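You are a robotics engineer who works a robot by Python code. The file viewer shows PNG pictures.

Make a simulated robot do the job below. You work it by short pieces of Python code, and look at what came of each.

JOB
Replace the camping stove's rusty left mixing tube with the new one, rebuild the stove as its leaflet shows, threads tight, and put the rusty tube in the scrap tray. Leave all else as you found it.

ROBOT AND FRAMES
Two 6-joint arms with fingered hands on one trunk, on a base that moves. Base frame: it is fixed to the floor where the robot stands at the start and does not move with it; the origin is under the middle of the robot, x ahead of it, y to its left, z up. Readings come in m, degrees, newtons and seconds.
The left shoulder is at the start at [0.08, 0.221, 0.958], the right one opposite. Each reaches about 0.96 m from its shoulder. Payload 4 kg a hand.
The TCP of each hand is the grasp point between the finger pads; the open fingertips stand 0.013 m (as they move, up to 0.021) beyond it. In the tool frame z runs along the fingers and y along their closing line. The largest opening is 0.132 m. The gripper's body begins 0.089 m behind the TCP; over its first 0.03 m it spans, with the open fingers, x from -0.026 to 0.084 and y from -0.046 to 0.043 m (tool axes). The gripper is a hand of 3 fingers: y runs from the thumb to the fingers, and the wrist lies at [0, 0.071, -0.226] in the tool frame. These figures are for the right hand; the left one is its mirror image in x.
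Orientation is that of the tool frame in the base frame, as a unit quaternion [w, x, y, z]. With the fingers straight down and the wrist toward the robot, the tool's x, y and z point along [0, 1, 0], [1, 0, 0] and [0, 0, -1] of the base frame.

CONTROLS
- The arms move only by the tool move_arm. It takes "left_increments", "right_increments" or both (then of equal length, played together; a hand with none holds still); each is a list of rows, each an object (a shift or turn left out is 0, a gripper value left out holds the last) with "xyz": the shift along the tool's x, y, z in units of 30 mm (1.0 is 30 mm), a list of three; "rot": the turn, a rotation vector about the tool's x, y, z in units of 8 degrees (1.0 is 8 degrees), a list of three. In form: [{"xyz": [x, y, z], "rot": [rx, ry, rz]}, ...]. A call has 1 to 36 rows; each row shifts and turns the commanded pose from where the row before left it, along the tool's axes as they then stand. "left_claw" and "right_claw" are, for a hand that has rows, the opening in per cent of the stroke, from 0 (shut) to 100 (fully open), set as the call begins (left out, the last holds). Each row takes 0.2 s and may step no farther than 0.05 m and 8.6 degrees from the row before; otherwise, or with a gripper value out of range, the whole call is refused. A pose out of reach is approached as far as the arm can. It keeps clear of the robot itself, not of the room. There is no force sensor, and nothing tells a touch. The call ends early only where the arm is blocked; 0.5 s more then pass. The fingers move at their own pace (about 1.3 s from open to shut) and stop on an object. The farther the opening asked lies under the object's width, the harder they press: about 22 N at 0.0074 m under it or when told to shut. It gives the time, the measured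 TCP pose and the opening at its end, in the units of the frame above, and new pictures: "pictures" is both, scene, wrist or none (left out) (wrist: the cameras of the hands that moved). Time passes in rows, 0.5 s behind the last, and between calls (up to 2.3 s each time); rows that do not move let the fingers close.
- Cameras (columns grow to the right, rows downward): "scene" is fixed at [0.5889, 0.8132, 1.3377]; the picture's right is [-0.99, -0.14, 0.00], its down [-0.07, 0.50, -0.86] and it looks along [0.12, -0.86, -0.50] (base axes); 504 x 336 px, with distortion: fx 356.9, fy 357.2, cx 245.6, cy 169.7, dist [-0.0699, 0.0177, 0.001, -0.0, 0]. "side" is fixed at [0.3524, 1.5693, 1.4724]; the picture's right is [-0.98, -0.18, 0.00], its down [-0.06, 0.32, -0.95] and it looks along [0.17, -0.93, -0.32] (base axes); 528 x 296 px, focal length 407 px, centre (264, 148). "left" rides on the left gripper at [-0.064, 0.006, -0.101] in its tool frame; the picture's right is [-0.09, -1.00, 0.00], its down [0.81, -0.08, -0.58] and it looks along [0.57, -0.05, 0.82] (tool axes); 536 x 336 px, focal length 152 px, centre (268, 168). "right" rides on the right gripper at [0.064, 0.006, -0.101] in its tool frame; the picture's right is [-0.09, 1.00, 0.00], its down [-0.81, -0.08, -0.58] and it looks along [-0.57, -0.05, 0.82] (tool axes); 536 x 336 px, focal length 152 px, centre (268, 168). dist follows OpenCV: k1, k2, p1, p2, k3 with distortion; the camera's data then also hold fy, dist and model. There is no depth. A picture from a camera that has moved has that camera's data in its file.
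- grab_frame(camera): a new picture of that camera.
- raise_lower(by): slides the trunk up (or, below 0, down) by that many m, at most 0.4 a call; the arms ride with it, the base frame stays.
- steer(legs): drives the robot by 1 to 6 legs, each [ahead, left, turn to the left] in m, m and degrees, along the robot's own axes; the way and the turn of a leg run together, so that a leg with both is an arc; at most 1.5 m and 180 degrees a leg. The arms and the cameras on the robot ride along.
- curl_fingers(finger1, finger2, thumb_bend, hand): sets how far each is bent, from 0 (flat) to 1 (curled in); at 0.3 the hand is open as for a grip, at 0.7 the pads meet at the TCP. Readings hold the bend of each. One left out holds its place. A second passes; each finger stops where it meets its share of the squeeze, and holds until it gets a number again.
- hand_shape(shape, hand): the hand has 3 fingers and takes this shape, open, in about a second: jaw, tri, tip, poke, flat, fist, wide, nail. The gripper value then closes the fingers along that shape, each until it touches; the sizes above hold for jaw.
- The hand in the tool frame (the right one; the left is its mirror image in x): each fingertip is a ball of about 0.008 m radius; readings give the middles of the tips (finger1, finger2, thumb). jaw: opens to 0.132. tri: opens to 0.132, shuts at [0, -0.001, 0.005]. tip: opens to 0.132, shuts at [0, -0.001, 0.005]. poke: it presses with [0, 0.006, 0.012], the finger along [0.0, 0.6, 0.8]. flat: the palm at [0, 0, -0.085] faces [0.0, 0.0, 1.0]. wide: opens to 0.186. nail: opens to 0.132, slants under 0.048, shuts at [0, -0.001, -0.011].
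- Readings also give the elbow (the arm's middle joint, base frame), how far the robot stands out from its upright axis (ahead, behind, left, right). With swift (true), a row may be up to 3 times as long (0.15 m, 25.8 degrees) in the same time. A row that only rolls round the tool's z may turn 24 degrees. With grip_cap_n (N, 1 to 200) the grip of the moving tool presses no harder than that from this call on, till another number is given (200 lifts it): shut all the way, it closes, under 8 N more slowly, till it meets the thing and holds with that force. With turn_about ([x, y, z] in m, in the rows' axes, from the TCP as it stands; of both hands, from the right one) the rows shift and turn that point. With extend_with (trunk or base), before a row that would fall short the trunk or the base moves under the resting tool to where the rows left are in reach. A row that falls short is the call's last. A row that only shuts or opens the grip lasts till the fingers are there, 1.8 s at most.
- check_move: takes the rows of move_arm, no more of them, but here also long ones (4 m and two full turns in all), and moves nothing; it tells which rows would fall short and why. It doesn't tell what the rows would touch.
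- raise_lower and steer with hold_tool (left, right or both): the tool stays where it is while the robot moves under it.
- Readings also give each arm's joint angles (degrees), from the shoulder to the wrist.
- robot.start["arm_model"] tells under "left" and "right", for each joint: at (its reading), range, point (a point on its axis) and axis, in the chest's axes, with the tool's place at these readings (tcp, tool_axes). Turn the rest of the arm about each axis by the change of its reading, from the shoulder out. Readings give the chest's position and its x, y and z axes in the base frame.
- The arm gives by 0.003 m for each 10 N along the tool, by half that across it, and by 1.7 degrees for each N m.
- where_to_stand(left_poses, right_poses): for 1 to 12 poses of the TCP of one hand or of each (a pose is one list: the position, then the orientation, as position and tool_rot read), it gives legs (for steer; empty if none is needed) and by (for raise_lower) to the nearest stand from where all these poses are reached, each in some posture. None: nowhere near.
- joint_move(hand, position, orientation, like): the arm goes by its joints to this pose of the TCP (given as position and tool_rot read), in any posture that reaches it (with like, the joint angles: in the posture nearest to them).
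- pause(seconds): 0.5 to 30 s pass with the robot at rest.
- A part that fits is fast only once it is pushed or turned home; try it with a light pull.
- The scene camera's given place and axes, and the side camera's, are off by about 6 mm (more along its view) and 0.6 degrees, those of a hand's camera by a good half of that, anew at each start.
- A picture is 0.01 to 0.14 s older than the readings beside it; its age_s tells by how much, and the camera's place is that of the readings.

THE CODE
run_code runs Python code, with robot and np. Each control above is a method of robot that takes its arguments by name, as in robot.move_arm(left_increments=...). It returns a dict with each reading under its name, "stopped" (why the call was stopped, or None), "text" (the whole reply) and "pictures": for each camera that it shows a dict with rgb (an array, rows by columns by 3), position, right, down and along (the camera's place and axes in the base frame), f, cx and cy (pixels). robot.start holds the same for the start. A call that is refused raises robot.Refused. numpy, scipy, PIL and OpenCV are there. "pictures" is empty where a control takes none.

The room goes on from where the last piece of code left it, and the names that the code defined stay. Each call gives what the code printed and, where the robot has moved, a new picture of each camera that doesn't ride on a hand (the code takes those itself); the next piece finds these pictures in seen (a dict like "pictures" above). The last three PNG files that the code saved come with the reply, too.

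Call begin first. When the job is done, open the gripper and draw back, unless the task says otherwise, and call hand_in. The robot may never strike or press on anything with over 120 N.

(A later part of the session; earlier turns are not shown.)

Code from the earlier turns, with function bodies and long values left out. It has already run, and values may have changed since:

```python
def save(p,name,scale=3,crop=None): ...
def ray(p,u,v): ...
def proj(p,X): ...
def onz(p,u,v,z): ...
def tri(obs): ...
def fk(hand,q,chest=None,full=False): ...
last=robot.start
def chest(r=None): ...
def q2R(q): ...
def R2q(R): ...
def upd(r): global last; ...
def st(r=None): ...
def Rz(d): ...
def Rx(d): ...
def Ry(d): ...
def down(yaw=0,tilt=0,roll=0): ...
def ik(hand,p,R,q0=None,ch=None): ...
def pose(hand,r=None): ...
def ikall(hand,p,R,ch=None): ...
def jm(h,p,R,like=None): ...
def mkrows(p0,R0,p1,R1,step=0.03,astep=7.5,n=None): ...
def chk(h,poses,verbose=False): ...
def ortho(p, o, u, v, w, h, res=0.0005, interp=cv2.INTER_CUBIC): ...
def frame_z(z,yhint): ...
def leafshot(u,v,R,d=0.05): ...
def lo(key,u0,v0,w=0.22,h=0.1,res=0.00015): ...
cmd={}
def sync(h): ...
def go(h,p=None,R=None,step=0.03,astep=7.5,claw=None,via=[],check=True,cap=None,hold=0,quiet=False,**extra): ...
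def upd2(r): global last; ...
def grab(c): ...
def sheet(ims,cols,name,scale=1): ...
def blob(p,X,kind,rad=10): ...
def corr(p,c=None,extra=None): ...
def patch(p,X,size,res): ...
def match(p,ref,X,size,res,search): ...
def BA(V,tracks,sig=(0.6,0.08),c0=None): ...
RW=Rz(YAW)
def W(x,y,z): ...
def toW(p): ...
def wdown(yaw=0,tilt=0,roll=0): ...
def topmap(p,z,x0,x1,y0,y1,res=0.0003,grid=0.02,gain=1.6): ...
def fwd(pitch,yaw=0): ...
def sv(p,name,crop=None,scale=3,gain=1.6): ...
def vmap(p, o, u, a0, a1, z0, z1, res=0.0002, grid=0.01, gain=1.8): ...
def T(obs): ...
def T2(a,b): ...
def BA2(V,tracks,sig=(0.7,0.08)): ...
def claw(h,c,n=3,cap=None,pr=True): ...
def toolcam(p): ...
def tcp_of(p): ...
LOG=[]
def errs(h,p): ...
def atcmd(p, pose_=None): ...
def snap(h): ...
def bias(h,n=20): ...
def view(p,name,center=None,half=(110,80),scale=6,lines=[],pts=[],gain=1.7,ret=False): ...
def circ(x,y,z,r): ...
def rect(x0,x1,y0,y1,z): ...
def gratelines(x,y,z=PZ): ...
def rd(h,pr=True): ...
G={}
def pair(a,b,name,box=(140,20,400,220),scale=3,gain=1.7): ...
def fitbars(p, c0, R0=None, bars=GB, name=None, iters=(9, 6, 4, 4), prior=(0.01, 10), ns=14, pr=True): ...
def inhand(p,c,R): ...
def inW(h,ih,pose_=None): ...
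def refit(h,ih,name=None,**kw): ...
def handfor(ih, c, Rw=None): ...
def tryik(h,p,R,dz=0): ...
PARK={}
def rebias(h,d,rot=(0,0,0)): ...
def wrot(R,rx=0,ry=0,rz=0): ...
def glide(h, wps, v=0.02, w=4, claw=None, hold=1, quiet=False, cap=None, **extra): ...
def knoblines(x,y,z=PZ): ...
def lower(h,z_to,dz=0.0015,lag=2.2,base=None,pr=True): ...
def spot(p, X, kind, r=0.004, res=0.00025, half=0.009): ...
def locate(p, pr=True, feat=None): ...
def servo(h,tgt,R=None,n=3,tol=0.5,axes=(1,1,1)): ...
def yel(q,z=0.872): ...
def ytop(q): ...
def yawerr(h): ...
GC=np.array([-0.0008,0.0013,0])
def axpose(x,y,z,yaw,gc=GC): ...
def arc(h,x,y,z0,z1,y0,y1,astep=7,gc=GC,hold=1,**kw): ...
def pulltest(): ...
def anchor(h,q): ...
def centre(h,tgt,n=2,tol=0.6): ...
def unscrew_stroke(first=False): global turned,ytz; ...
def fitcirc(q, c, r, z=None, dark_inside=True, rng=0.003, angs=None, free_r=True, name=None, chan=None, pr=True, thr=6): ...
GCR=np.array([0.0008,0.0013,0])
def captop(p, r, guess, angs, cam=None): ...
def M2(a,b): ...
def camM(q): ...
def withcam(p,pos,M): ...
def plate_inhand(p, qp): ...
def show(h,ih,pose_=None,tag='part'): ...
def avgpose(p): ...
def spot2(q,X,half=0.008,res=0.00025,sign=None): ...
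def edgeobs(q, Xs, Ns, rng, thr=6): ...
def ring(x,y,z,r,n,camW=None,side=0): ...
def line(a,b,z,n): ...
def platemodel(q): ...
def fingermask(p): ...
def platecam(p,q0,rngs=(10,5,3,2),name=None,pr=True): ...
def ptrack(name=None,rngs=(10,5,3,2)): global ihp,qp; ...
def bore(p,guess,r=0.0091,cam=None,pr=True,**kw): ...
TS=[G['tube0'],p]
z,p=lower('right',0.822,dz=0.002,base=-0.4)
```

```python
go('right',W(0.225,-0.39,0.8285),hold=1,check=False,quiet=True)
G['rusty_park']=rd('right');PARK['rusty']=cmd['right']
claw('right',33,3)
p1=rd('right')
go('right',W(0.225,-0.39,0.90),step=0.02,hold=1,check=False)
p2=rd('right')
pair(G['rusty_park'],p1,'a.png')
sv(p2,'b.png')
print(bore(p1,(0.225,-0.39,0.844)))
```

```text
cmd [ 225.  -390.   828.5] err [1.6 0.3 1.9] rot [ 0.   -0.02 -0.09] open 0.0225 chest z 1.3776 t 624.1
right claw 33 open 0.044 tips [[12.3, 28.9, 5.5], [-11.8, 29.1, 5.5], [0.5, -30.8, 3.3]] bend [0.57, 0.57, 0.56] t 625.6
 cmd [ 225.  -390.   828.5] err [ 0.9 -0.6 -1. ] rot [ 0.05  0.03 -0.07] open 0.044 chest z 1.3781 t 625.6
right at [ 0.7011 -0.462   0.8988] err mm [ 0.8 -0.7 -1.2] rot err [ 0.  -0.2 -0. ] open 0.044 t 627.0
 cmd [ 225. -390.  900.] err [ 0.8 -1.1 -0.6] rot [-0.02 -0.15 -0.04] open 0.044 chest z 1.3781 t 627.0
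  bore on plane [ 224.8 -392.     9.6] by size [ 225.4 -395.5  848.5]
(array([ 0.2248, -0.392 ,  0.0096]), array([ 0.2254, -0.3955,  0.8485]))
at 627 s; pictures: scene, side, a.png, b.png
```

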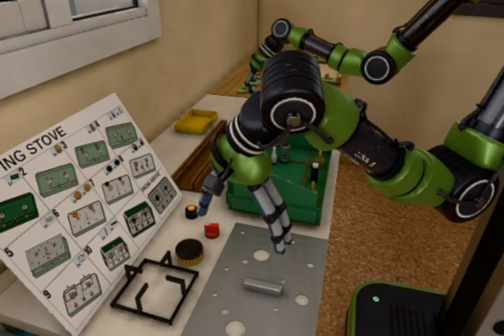

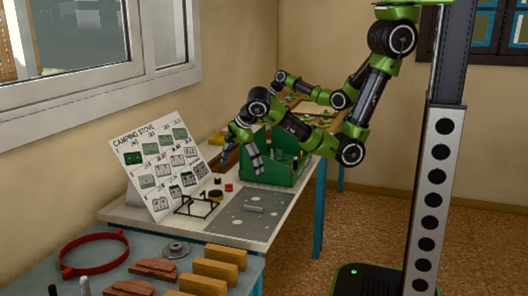

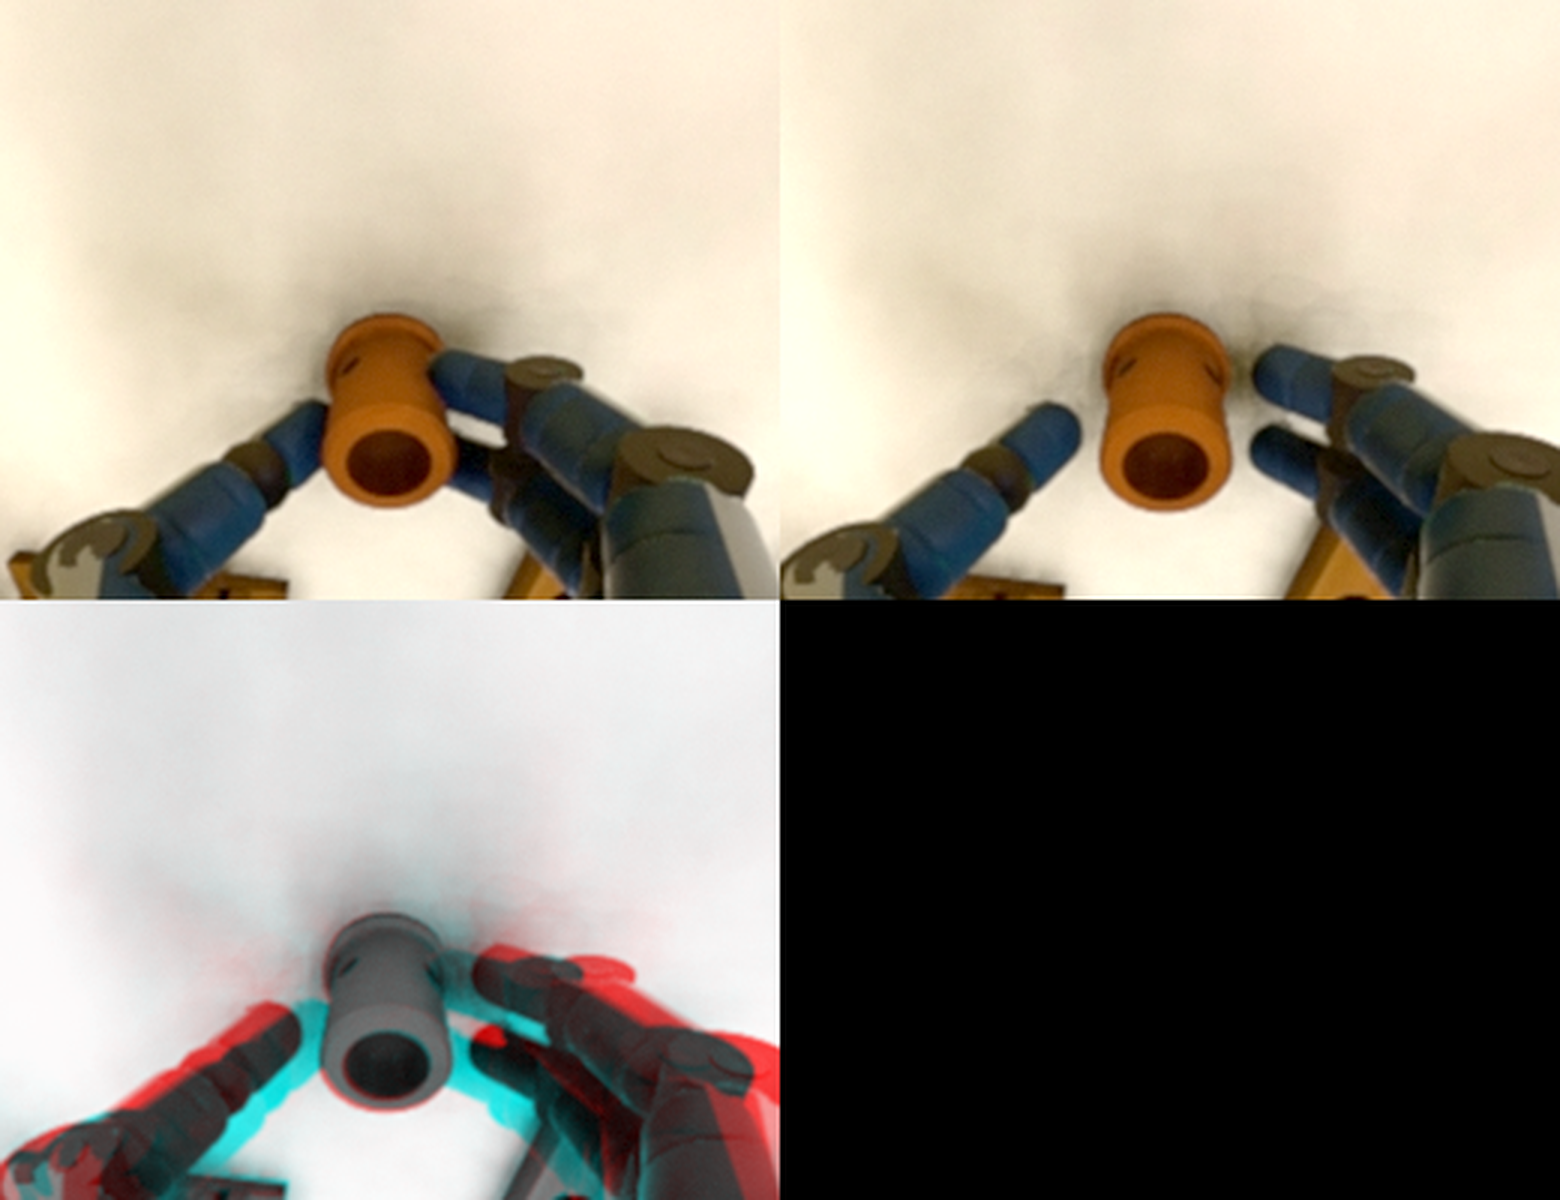

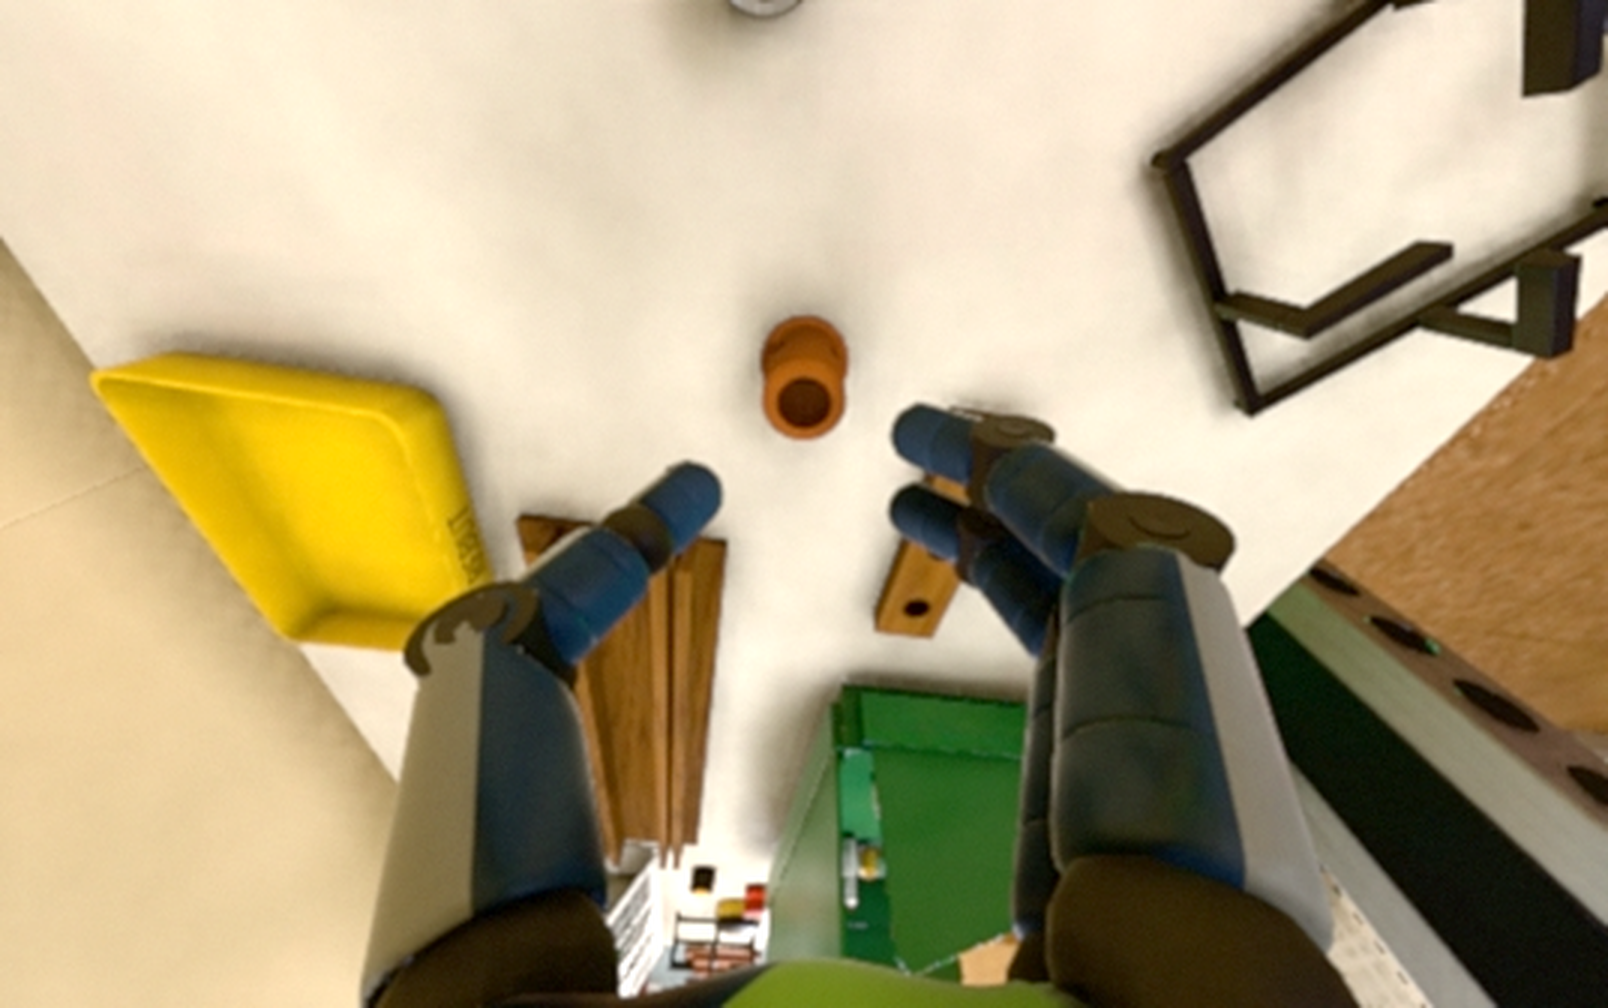

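```python
go('right',*axpose(0.259,-0.516,0.90,-170,GCR),hold=1)
p1=rd('right')
print(bore(p1,(0.259,-0.516,0.844),rng=0.004))
view(p1,'a.png',W(0.259,-0.516,0.83),(60,50),10,[circ(0.259,-0.516,0.844,0.0091),circ(0.259,-0.516,0.844,0.0147)],gain=1.2)
sv(p1,'b.png',gain=1.2)
```

```text
right at [ 0.7173 -0.59    0.8997] err mm [ 0.2 -0.  -0.3] rot err [0.2 0.2 0. ] open 0.044 t 629.4
 cmd [ 260.1 -515.   900. ] err [-0.6  0.7 -0.1] rot [0.13 0.19 0.05] open 0.044 chest z 1.3781 t 629.4
  bore on plane [ 257.8 -511.8    9.4] by size [ 258.  -513.7  848.1]
(array([ 0.2578, -0.5118,  0.0094]), array([ 0.258 , -0.5137,  0.8481]))
a.png crop 208 78 scale 10
at 629 s; pictures: scene, side, a.png, b.png
```

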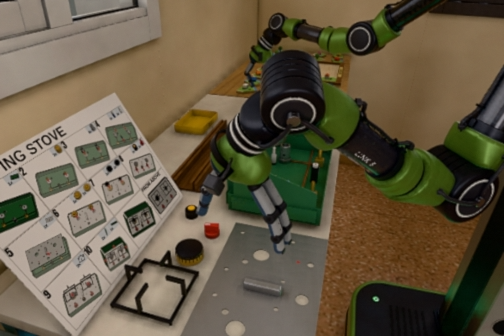

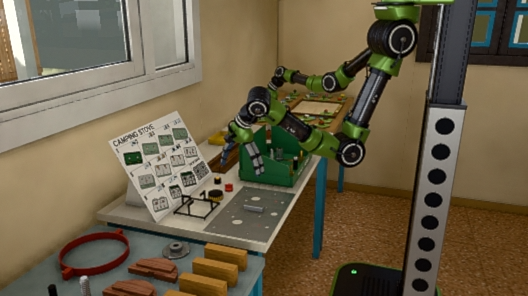

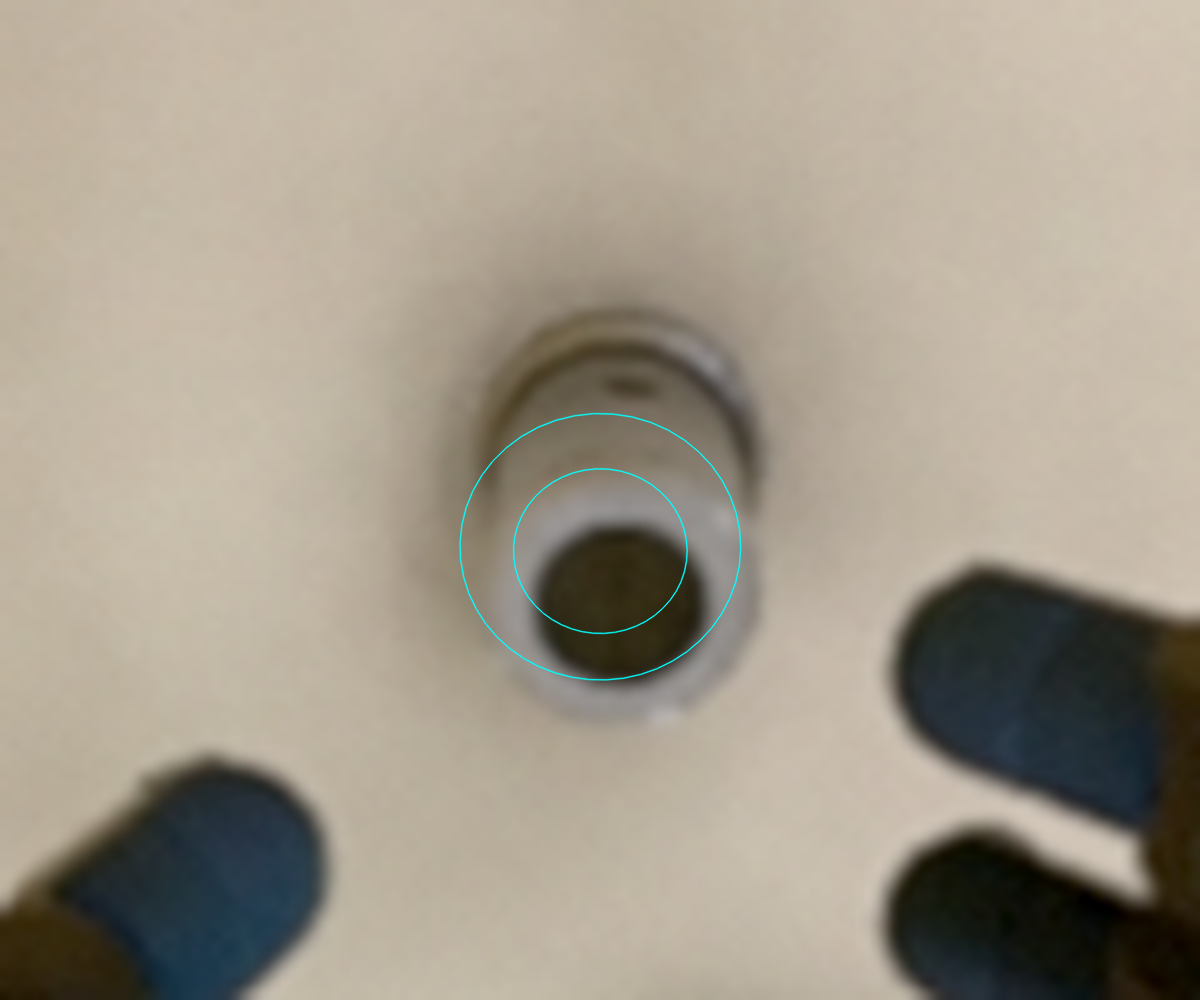

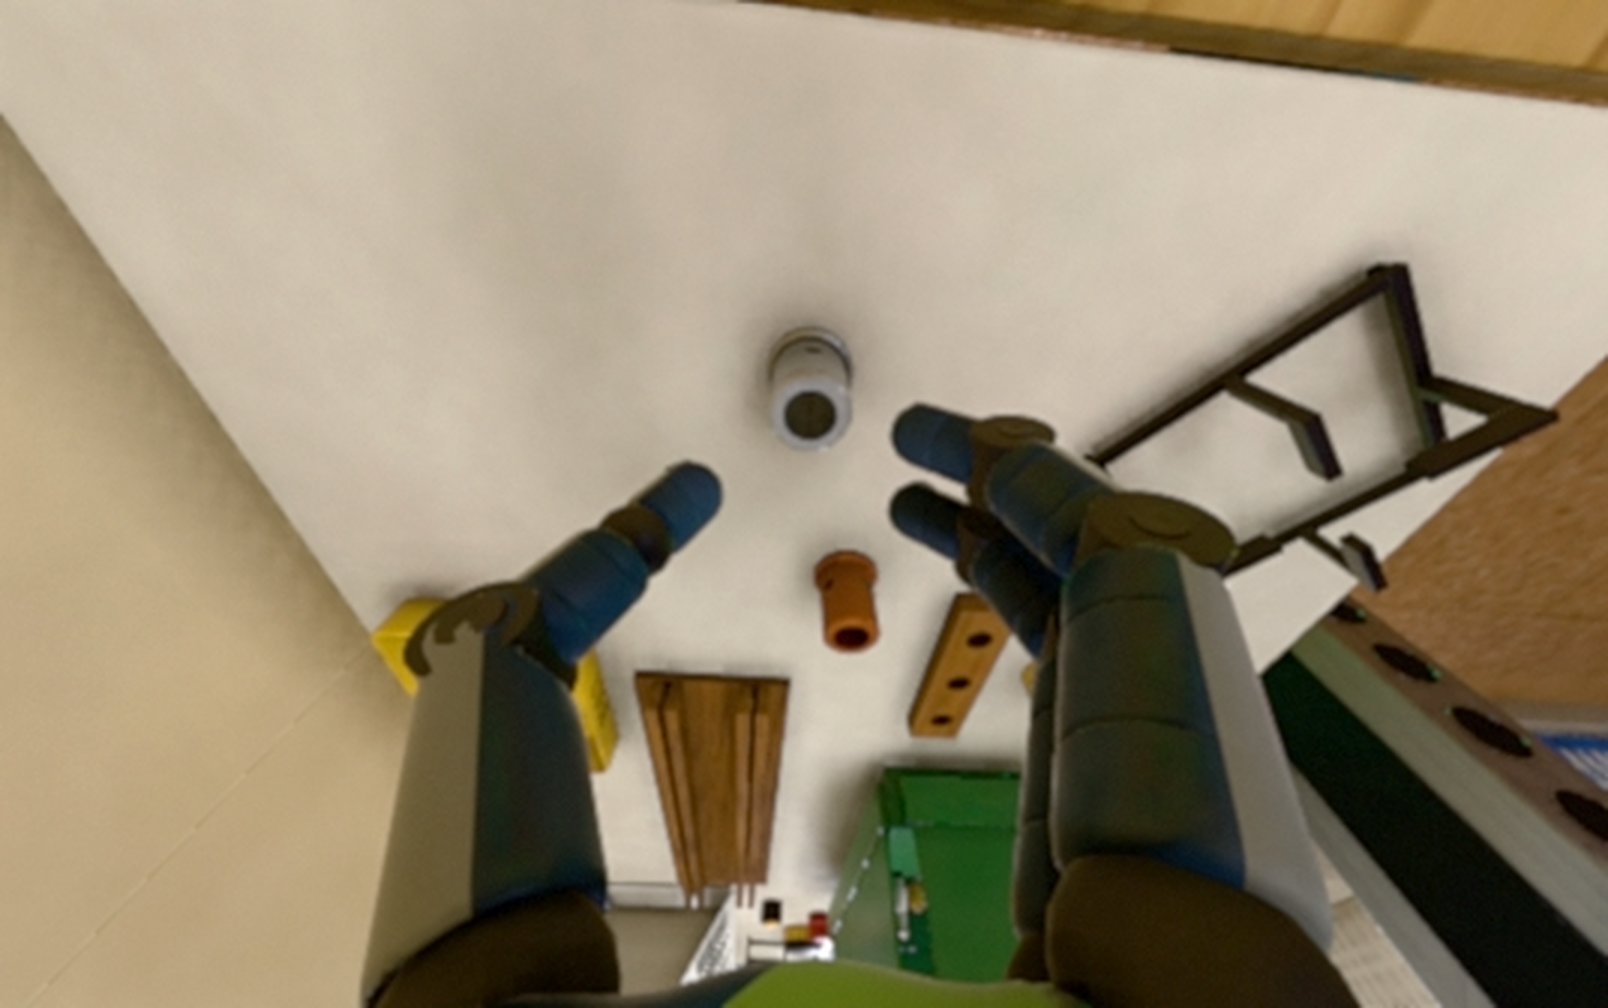

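```python
x,c=bore(p1,(0.2568,-0.510,0.844),rng=0.003,name='a.png')
NT=x[:2].copy()
q=atcmd(p1)
o,d=ray(q,208+63.0,78+38.6);o=toW(o);d=RW.T@d
# hit cylinder r=0.0147
A=d[:2]@d[:2];B=2*(o[:2]-NT)@d[:2];C=(o[:2]-NT)@(o[:2]-NT)-0.0147**2
t=(-B-np.sqrt(B*B-4*A*C))/(2*A);X=o+t*d;print('hole',X,np.degrees(np.arctan2(*(X[:2]-NT)[::-1])))
for yaw in (-125,-135,-145,-160,-180,-195,-205,-215):
    print(yaw,[tryik('right',*axpose(*NT,z,yaw,GCR)) for z in (0.83,0.95)])
for yaw in (-80,-90,-100,-110,-125,-140,-150,-170):
    print('stove',yaw,[tryik('right',*axpose(0.0764,0.0906,z,yaw,GCR)) for z in (0.848,1.0)])
print(robot.start['arm_model']['right'] if False else [j['range'] for j in robot.start['arm_model']['right']['joints']] if 'joints' in robot.start['arm_model']['right'] else robot.start['arm_model']['right'].keys())
```

```text
a.png crop 200 83 scale 10
  bore on plane [ 257.8 -511.8    9.4] by size [ 258.  -513.7  848.1]
hole [ 0.2578 -0.5265  0.8143] -89.84862901365767
-125 [([30.0, 58.0, 0.0, 12.0, 43.0, -66.0, 78.0], 0.113), ([31.0, 55.0, 0.0, 37.0, 40.0, -89.0, 95.0], 0.0)]
-135 [([30.0, 58.0, 0.0, 12.0, 44.0, -62.0, 86.0], 0.068), ([31.0, 52.0, 0.0, 45.0, 39.0, -85.0, 105.0], 0.0)]
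-145 [([30.0, 58.0, 0.0, 12.0, 43.0, -57.0, 95.0], 0.023), ([30.0, 49.0, 0.0, 50.0, 36.0, -81.0, 115.0], 0.0)]
-160 [([29.0, 49.0, 0.0, 30.0, 36.0, -55.0, 116.0], 0.0), ([29.0, 45.0, 0.0, 57.0, 30.0, -75.0, 130.0], 0.0)]
-180 [([28.0, 43.0, 0.0, 40.0, 23.0, -49.0, 143.0], 0.0), ([28.0, 42.0, 0.0, 62.0, 18.0, -69.0, 152.0], 0.0)]
-195 [([26.0, 42.0, 0.0, 43.0, 9.0, -46.0, 165.0], 0.0), ([26.0, 41.0, 0.0, 64.0, 7.0, -66.0, 169.0], 0.0)]
-205 [([26.0, 42.0, 0.0, 43.0, 7.0, -45.0, 172.0], 0.09), ([26.0, 41.0, 0.0, 65.0, 6.0, -66.0, 172.0], 0.125)]
-215 [([27.0, 42.0, 0.0, 42.0, 11.0, -44.0, 172.0], 0.248), ([27.0, 40.0, 0.0, 65.0, 7.0, -65.0, 172.0], 0.297)]
stove -80 [([-29.0, 22.0, 0.0, 80.0, 38.0, -87.0, 112.0], 0.0), ([-29.0, 28.0, 0.0, 96.0, 39.0, -105.0, 126.0], 0.0)]
stove -90 [([-29.0, 20.0, 0.0, 82.0, 34.0, -82.0, 121.0], 0.0), ([-29.0, 27.0, 0.0, 98.0, 35.0, -100.0, 134.0], 0.0)]
stove -100 [([-30.0, 18.0, 0.0, 85.0, 30.0, -76.0, 130.0], 0.0), ([-30.0, 26.0, 0.0, 100.0, 30.0, -96.0, 142.0], 0.0)]
stove -110 [([-31.0, 17.0, 0.0, 87.0, 25.0, -72.0, 140.0], 0.0), ([-31.0, 24.0, 0.0, 102.0, 24.0, -93.0, 150.0], 0.0)]
stove -125 [([-33.0, 16.0, 0.0, 89.0, 15.0, -67.0, 157.0], 0.0), ([-33.0, 23.0, 0.0, 104.0, 14.0, -89.0, 163.0], 0.0)]
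stove -140 [([-34.0, 15.0, 0.0, 89.0, 6.0, -64.0, 172.0], 0.041), ([-35.0, 23.0, 0.0, 105.0, 5.0, -88.0, 172.0], 0.079)]
stove -150 [([-33.0, 14.0, 0.0, 90.0, 8.0, -63.0, 172.0], 0.208), ([-35.0, 22.0, 0.0, 105.0, 2.0, -87.0, 172.0], 0.244)]
stove -170 [([-30.0, 12.0, 0.0, 91.0, 13.0, -59.0, 172.0], 0.539), ([-37.0, 22.0, 0.0, 105.0, -4.0, -87.0, 172.0], 0.577)]
dict_keys(['at', 'range', 'point', 'axis', 'slides', 'tcp', 'tool_axes'])
at 629 s; pictures: a.png
```

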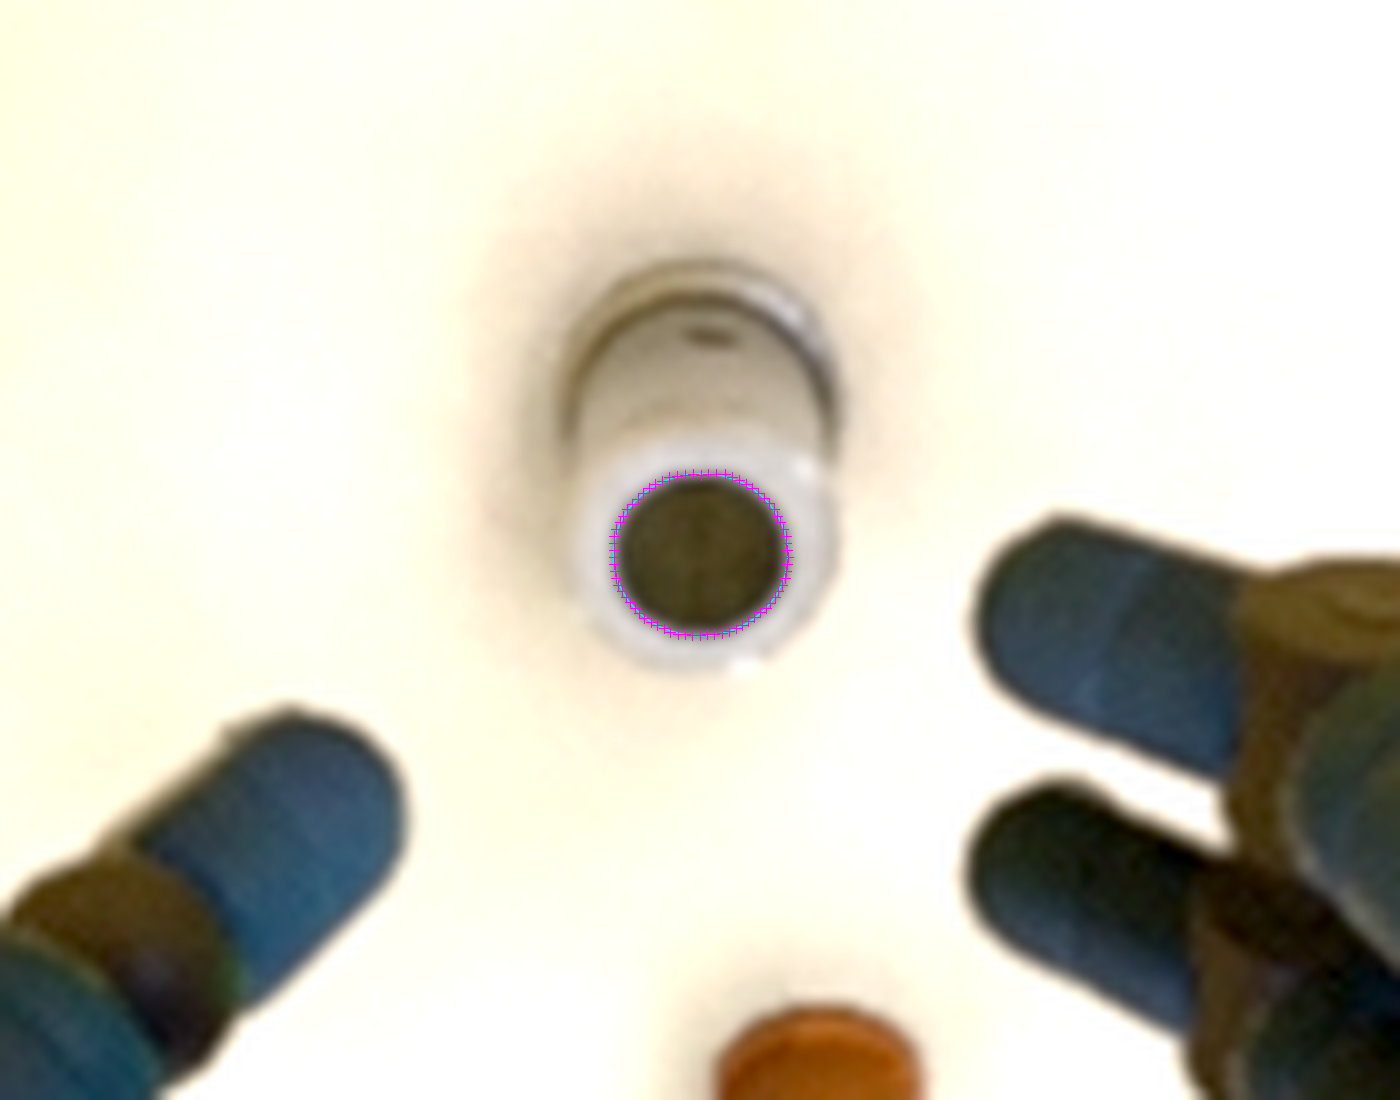

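```python
print(len(TS),[ (toW(p['cmd'][0])*1000).round(1).tolist() for p in TS])
ims=[(255*np.clip(p['rgb'][20:220,150:390]/255*2.0,0,1)**0.7).astype(np.uint8) for p in [G['tube_open']]+TS]
sheet(ims,3,'a.png',2)
rs=[p for h,c,m,p in LOG if h=='right'][-40:]
print([(i,(toW(p['cmd'][0])*1000).round(0).tolist()) for i,p in enumerate(rs)])
```

```text
8 [[76.4, 90.6, 848.0], [76.4, 90.6, 852.0], [76.4, 90.6, 856.0], [76.4, 90.6, 861.0], [76.4, 90.6, 866.0], [76.4, 90.6, 873.0], [76.4, 90.6, 888.0], [76.4, 90.6, 928.0]]
[(0, [76.0, -88.0, 915.0]), (1, [76.0, -88.0, 955.0]), (2, [65.0, -310.0, 824.0]), (3, [65.0, -310.0, 822.0]), (4, [65.0, -310.0, 820.0]), (5, [65.0, -310.0, 818.0]), (6, [65.0, -310.0, 816.0]), (7, [65.0, -310.0, 814.0]), (8, [65.0, -310.0, 812.0]), (9, [65.0, -310.0, 815.0]), (10, [65.0, -310.0, 815.0]), (11, [80.0, -380.0, 980.0]), (12, [77.0, 92.0, 900.0]), (13, [76.0, 91.0, 848.0]), (14, [76.0, 91.0, 848.0]), (15, [76.0, 91.0, 850.0]), (16, [76.0, 91.0, 852.0]), (17, [76.0, 91.0, 856.0]), (18, [76.0, 91.0, 861.0]), (19, [76.0, 91.0, 866.0]), (20, [76.0, 91.0, 873.0]), (21, [76.0, 91.0, 888.0]), (22, [76.0, 91.0, 928.0]), (23, [225.0, -390.0, 850.0]), (24, [225.0, -390.0, 848.0]), (25, [225.0, -390.0, 846.0]), (26, [225.0, -390.0, 844.0]), (27, [225.0, -390.0, 842.0]), (28, [225.0, -390.0, 840.0]), (29, [225.0, -390.0, 838.0]), (30, [225.0, -390.0, 836.0]), (31, [225.0, -390.0, 834.0]), (32, [225.0, -390.0, 832.0]), (33, [225.0, -390.0, 830.0]), (34, [225.0, -390.0, 828.0]), (35, [225.0, -390.0, 826.0]), (36, [225.0, -390.0, 828.0]), (37, [225.0, -390.0, 828.0]), (38, [225.0, -390.0, 900.0]), (39, [260.0, -515.0, 900.0])]
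at 629 s; pictures: a.png
```

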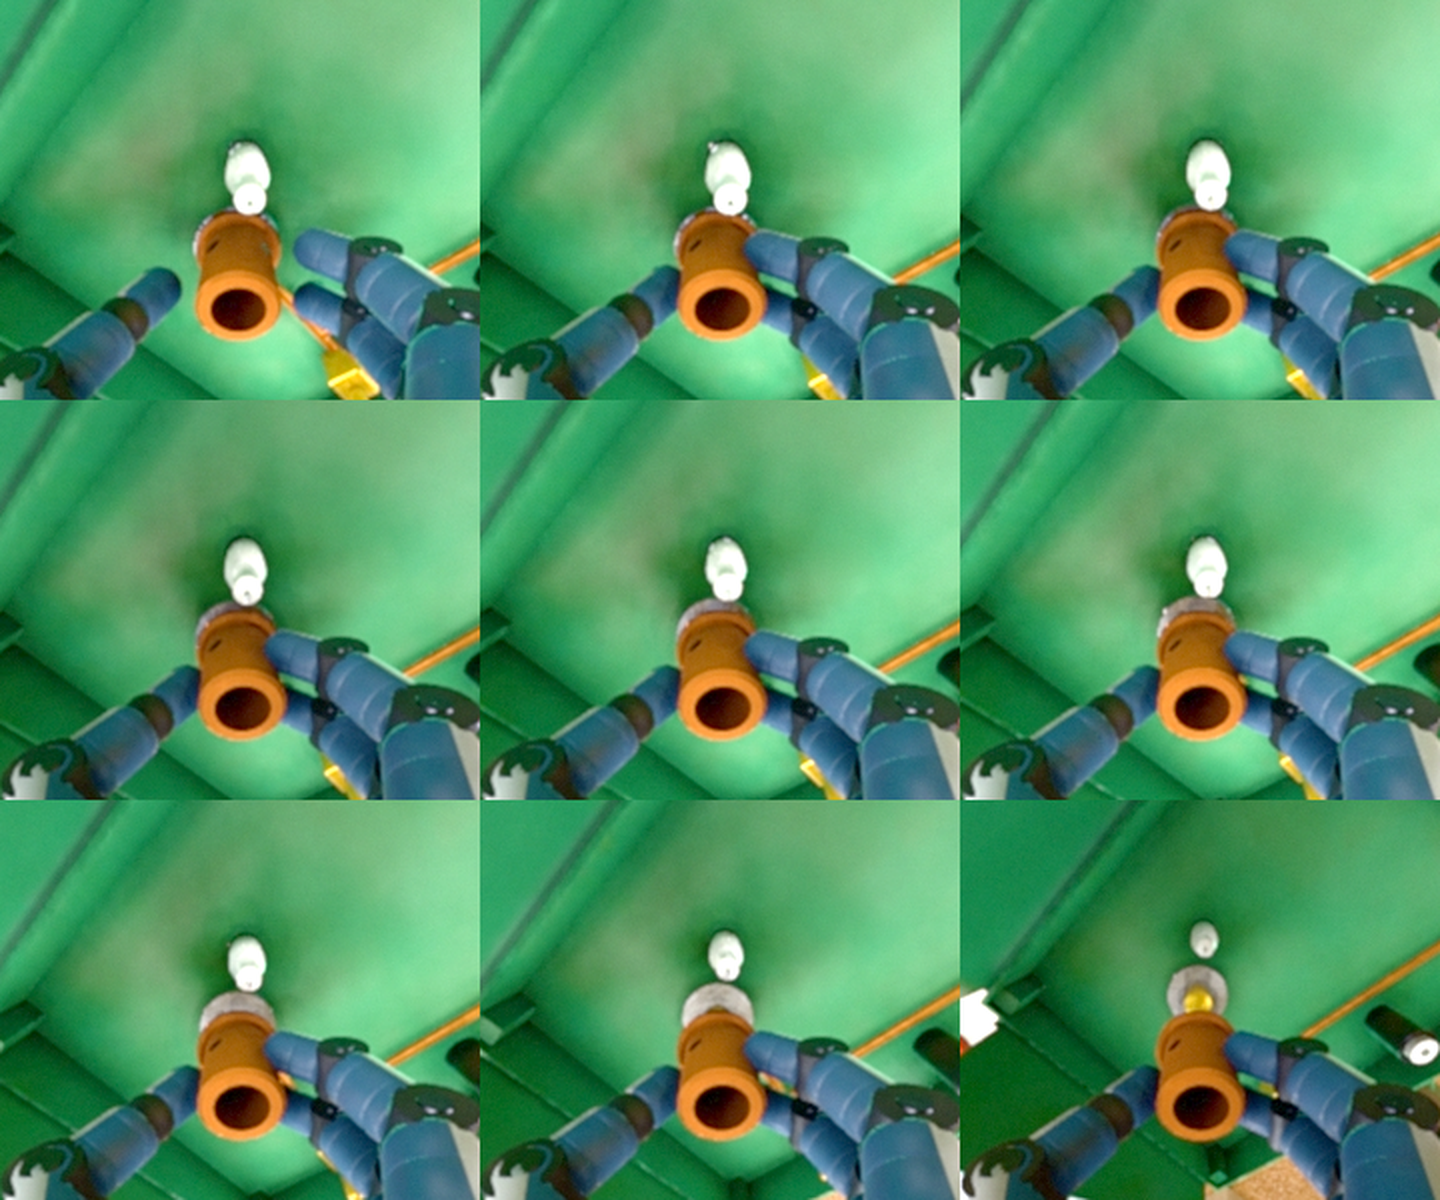

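```python
YN=-193
go('right',*axpose(*NT,0.90,YN,GCR),hold=1,quiet=True)
go('right',*axpose(*NT,0.868,YN,GCR),hold=1,quiet=True)
p=rd('right');x,c=bore(p,(*NT,0.844));x2,c2=bore(p,(*NT,0.844),cam=corr(p))
def bore_tool(p,guess=(0.0008,0.0013,-0.014)):
    # bore circle in the tool frame, on the plane z=guess[2]
    t,R=p['cmd'];g=toW(t+R@np.array(guess));x,c=bore(p,g,pr=False)
    return (R.T@(W(x[0],x[1],g[2])-t)*1000).round(1),round(x[2]*1000,2)
for k,pp in [('tube_open',G['tube_open']),('tube0',TS[0]),('ts7',TS[7]),('park',G['rusty_park'])]: print(k,bore_tool(pp))
print('now',bore_tool(p,(0.0008,0.0013,0.024)))
sv(p,'a.png',gain=1.2)
```

```text
cmd [ 259.2 -511.3  868. ] err [ 0.1 -0.7 -1.6] rot [0.17 0.2  0.07] open 0.044 chest z 1.3781 t 631.7
Traceback (most recent call last):
  File "code95", line 4, in <module>
    p=rd('right');x,c=bore(p,(*NT,0.844));x2,c2=bore(p,(*NT,0.844),cam=corr(p))
                      ~~~~^^^^^^^^^^^^^^^
  File "code84", line 3, in bore
    q=cam or atcmd(p);x=fitcirc(q,guess,r,pr=False,**kw);o=toW(q['position']);k=r/x[2]
                        ~~~~~~~^^^^^^^^^^^^^^^^^^^^^^^^^
  File "code68", line 15, in fitcirc
    s_=least_squares(lambda v:np.r_[(np.linalg.norm(pts-v[:2]/1000,axis=1)-v[2]/1000)/0.0002,(v[2]/1000-r)/(0.002 if free_r else 0.00002)],x*1000,loss='cauchy');x=s_.x/1000
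  File "code68", line 15, in <lambda>
    s_=least_squares(lambda v:np.r_[(np.linalg.norm(pts-v[:2]/1000,axis=1)-v[2]/1000)/0.0002,(v[2]/1000-r)/(0.002 if free_r else 0.00002)],x*1000,loss='cauchy');x=s_.x/1000
                                                    ~~~^~~~~~~~~~~
ValueError: operands could not be broadcast together with shapes (0,) (2,)
at 632 s; pictures: scene, side
```

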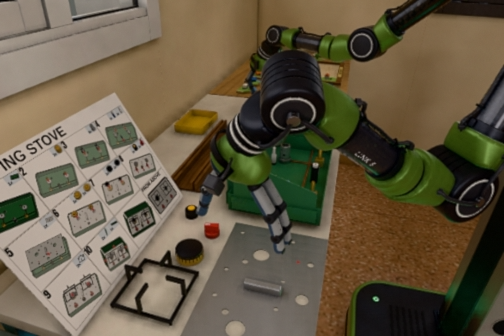

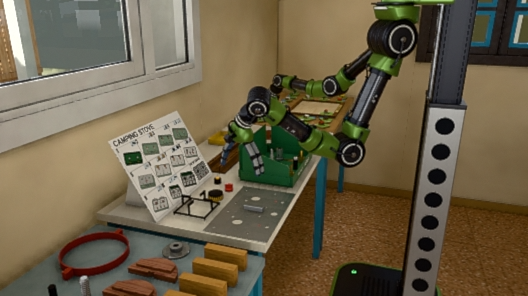

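```python
p=LOG[-1][3]
view(atcmd(p),'a.png',W(*NT,0.83),(80,60),8,[circ(*NT,0.844,0.0091),circ(*NT,0.844,0.0147),circ(*NT,0.80,0.018)],gain=1.2)
sv(p,'b.png',gain=1.2)
```

```text
a.png crop 189 82 scale 8
at 632 s; pictures: a.png, b.png
```

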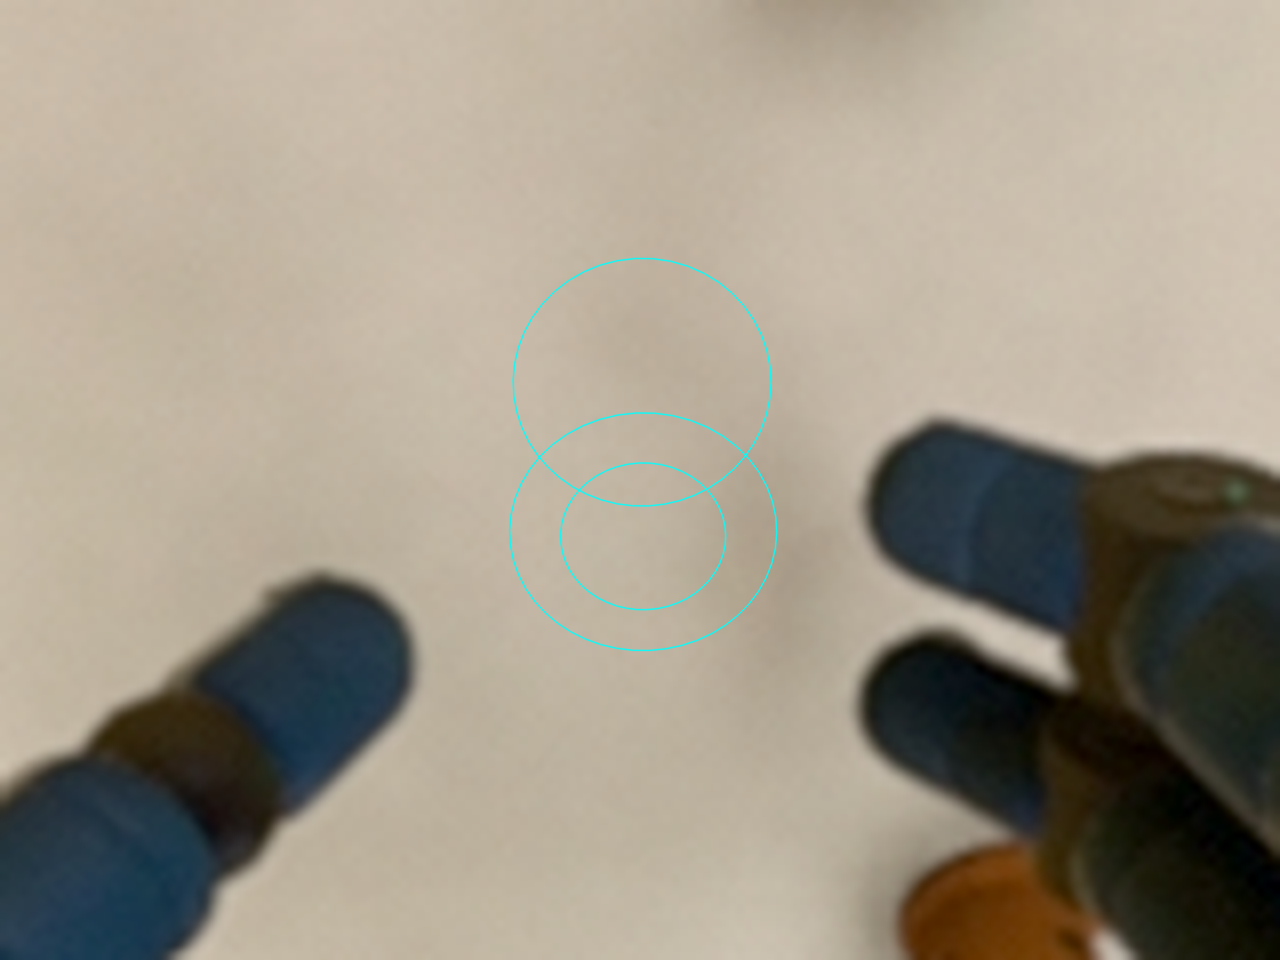

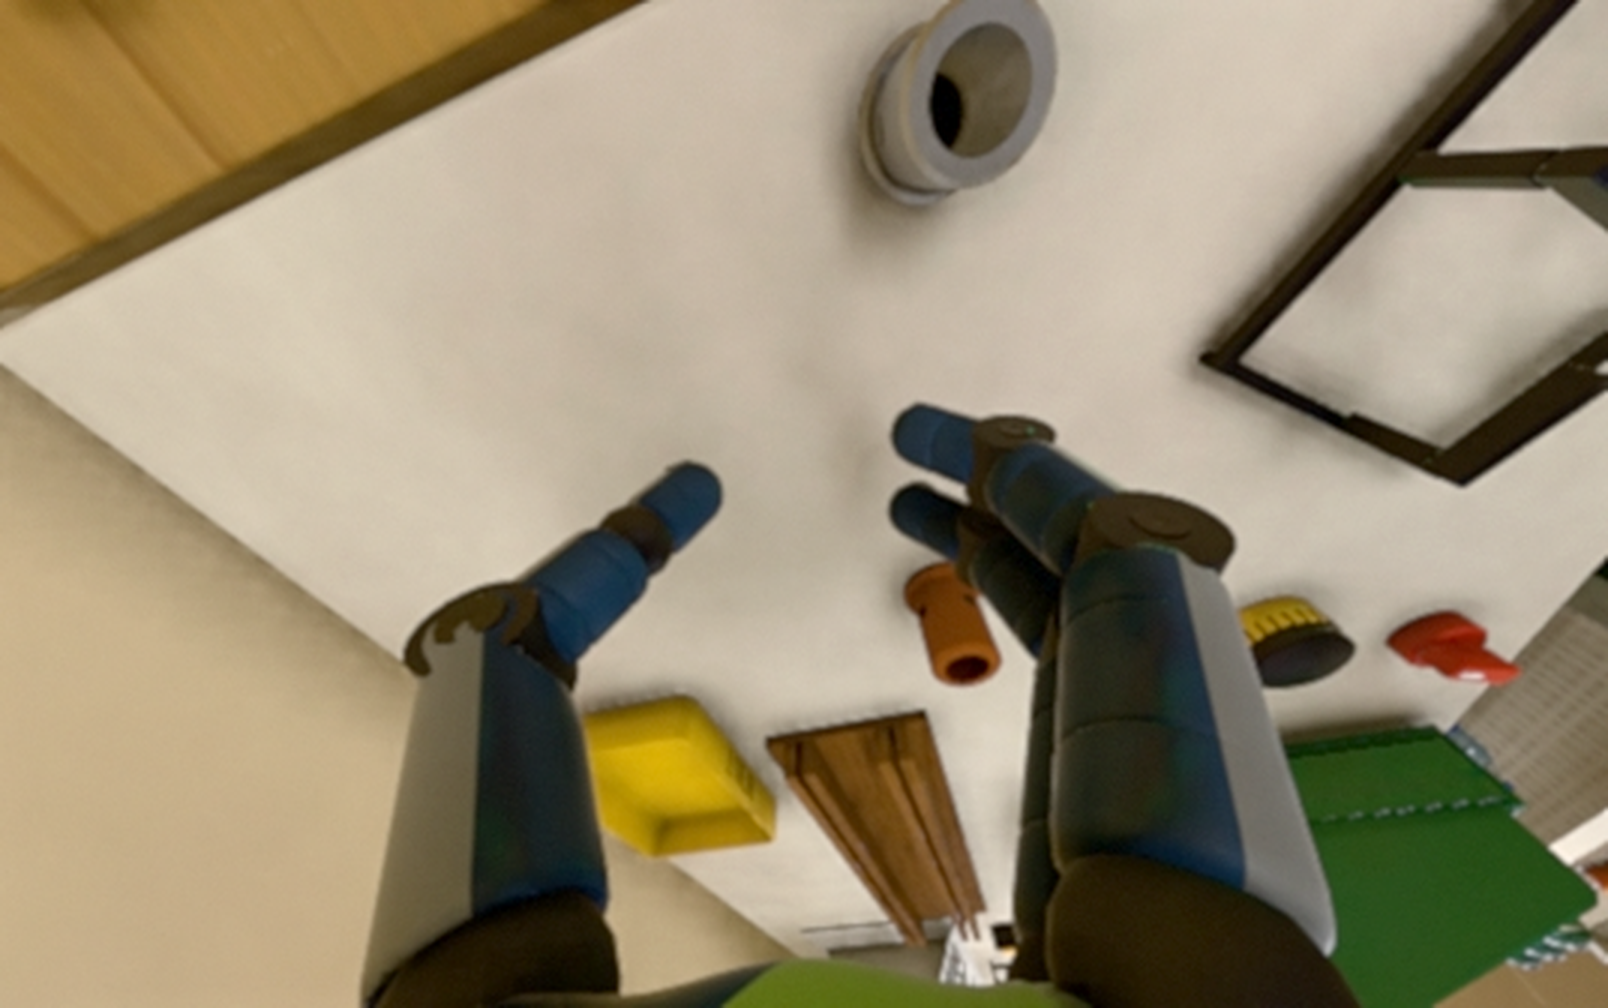

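```python
pn=grab('right');pn['cmd']=cmd['right']
print('tcp W',toW(tcp_of(pn)[0]),'read',toW(pose('right')[0]),last['right_joint angles'])
a=topmap(p1,0.80,0.0,0.45,-0.66,-0.30,res=0.0006,grid=0.05,gain=1.2);b=topmap(pn,0.80,0.0,0.45,-0.66,-0.30,res=0.0006,grid=0.05,gain=1.2)
sheet([a,b],2,'a.png',1.3)
print(toW(onz(corr(pn),985/3,88/3,0.844)),toW(onz(corr(pn),968/3,668/3,0.844)),toW(onz(corr(p1),852/3,635/3,0.844)))
print(last['text'])
```

```text
tcp W [ 0.2588 -0.5129  0.8662] read [ 0.2598 -0.5112  0.8665] [26.3, 40.4, 0.0, 52.2, 10.5, -53.9, 163.9]
[ 0.2011 -0.5778  0.844 ] [ 0.2249 -0.3942  0.844 ] [ 0.2239 -0.3925  0.844 ]
time_s: 631.7
left_position: [0.6541, 0.3619, 0.9694]
left_tool_rot: [0.0, -0.549, 0.836, 0.001]
left_opening: 0.131
left_shape: jaw
left_bend: [0.3, 0.3, 0.3]
left_fingertips: [[-0.0121, 0.0734, 0.0047], [0.0116, 0.0737, 0.005], [-0.0003, -0.075, 0.0036]]
left_joint angles: [31.4, 13.5, 0.0, 113.3, 28.2, -96.1, 143.9]
left_elbow: [0.3147, 0.271, 1.0226]
right_position: [0.7173, -0.5862, 0.8665]
right_tool_rot: [0.0, -0.565, 0.825, 0.003]
right_opening: 0.044
right_shape: jaw
right_bend: [0.57, 0.57, 0.56]
right_fingertips: [[0.0123, 0.0289, 0.0055], [-0.0118, 0.0291, 0.0055], [0.0005, -0.0308, 0.0033]]
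right_joint angles: [26.3, 40.4, 0.0, 52.2, 10.5, -53.9, 163.9]
right_elbow: [0.3635, -0.368, 1.1156]
right joints allow a turn about the tool's z of: [0.0, -50.0]
trunk travel left (down, up): [-0.631, 0.209]
robot x, y, heading: [0.0927, 0.0137, -7.7]
stands out: [0.774, 0.29, 0.511, 0.597]
chest position: [0.0943, 0.0124, 1.3781]
chest axes: [[0.9906, -0.1367, -0.0029], [0.1367, 0.9906, 0.0003], [0.0029, -0.0007, 1.0]]
at 632 s; pictures: a.png
```

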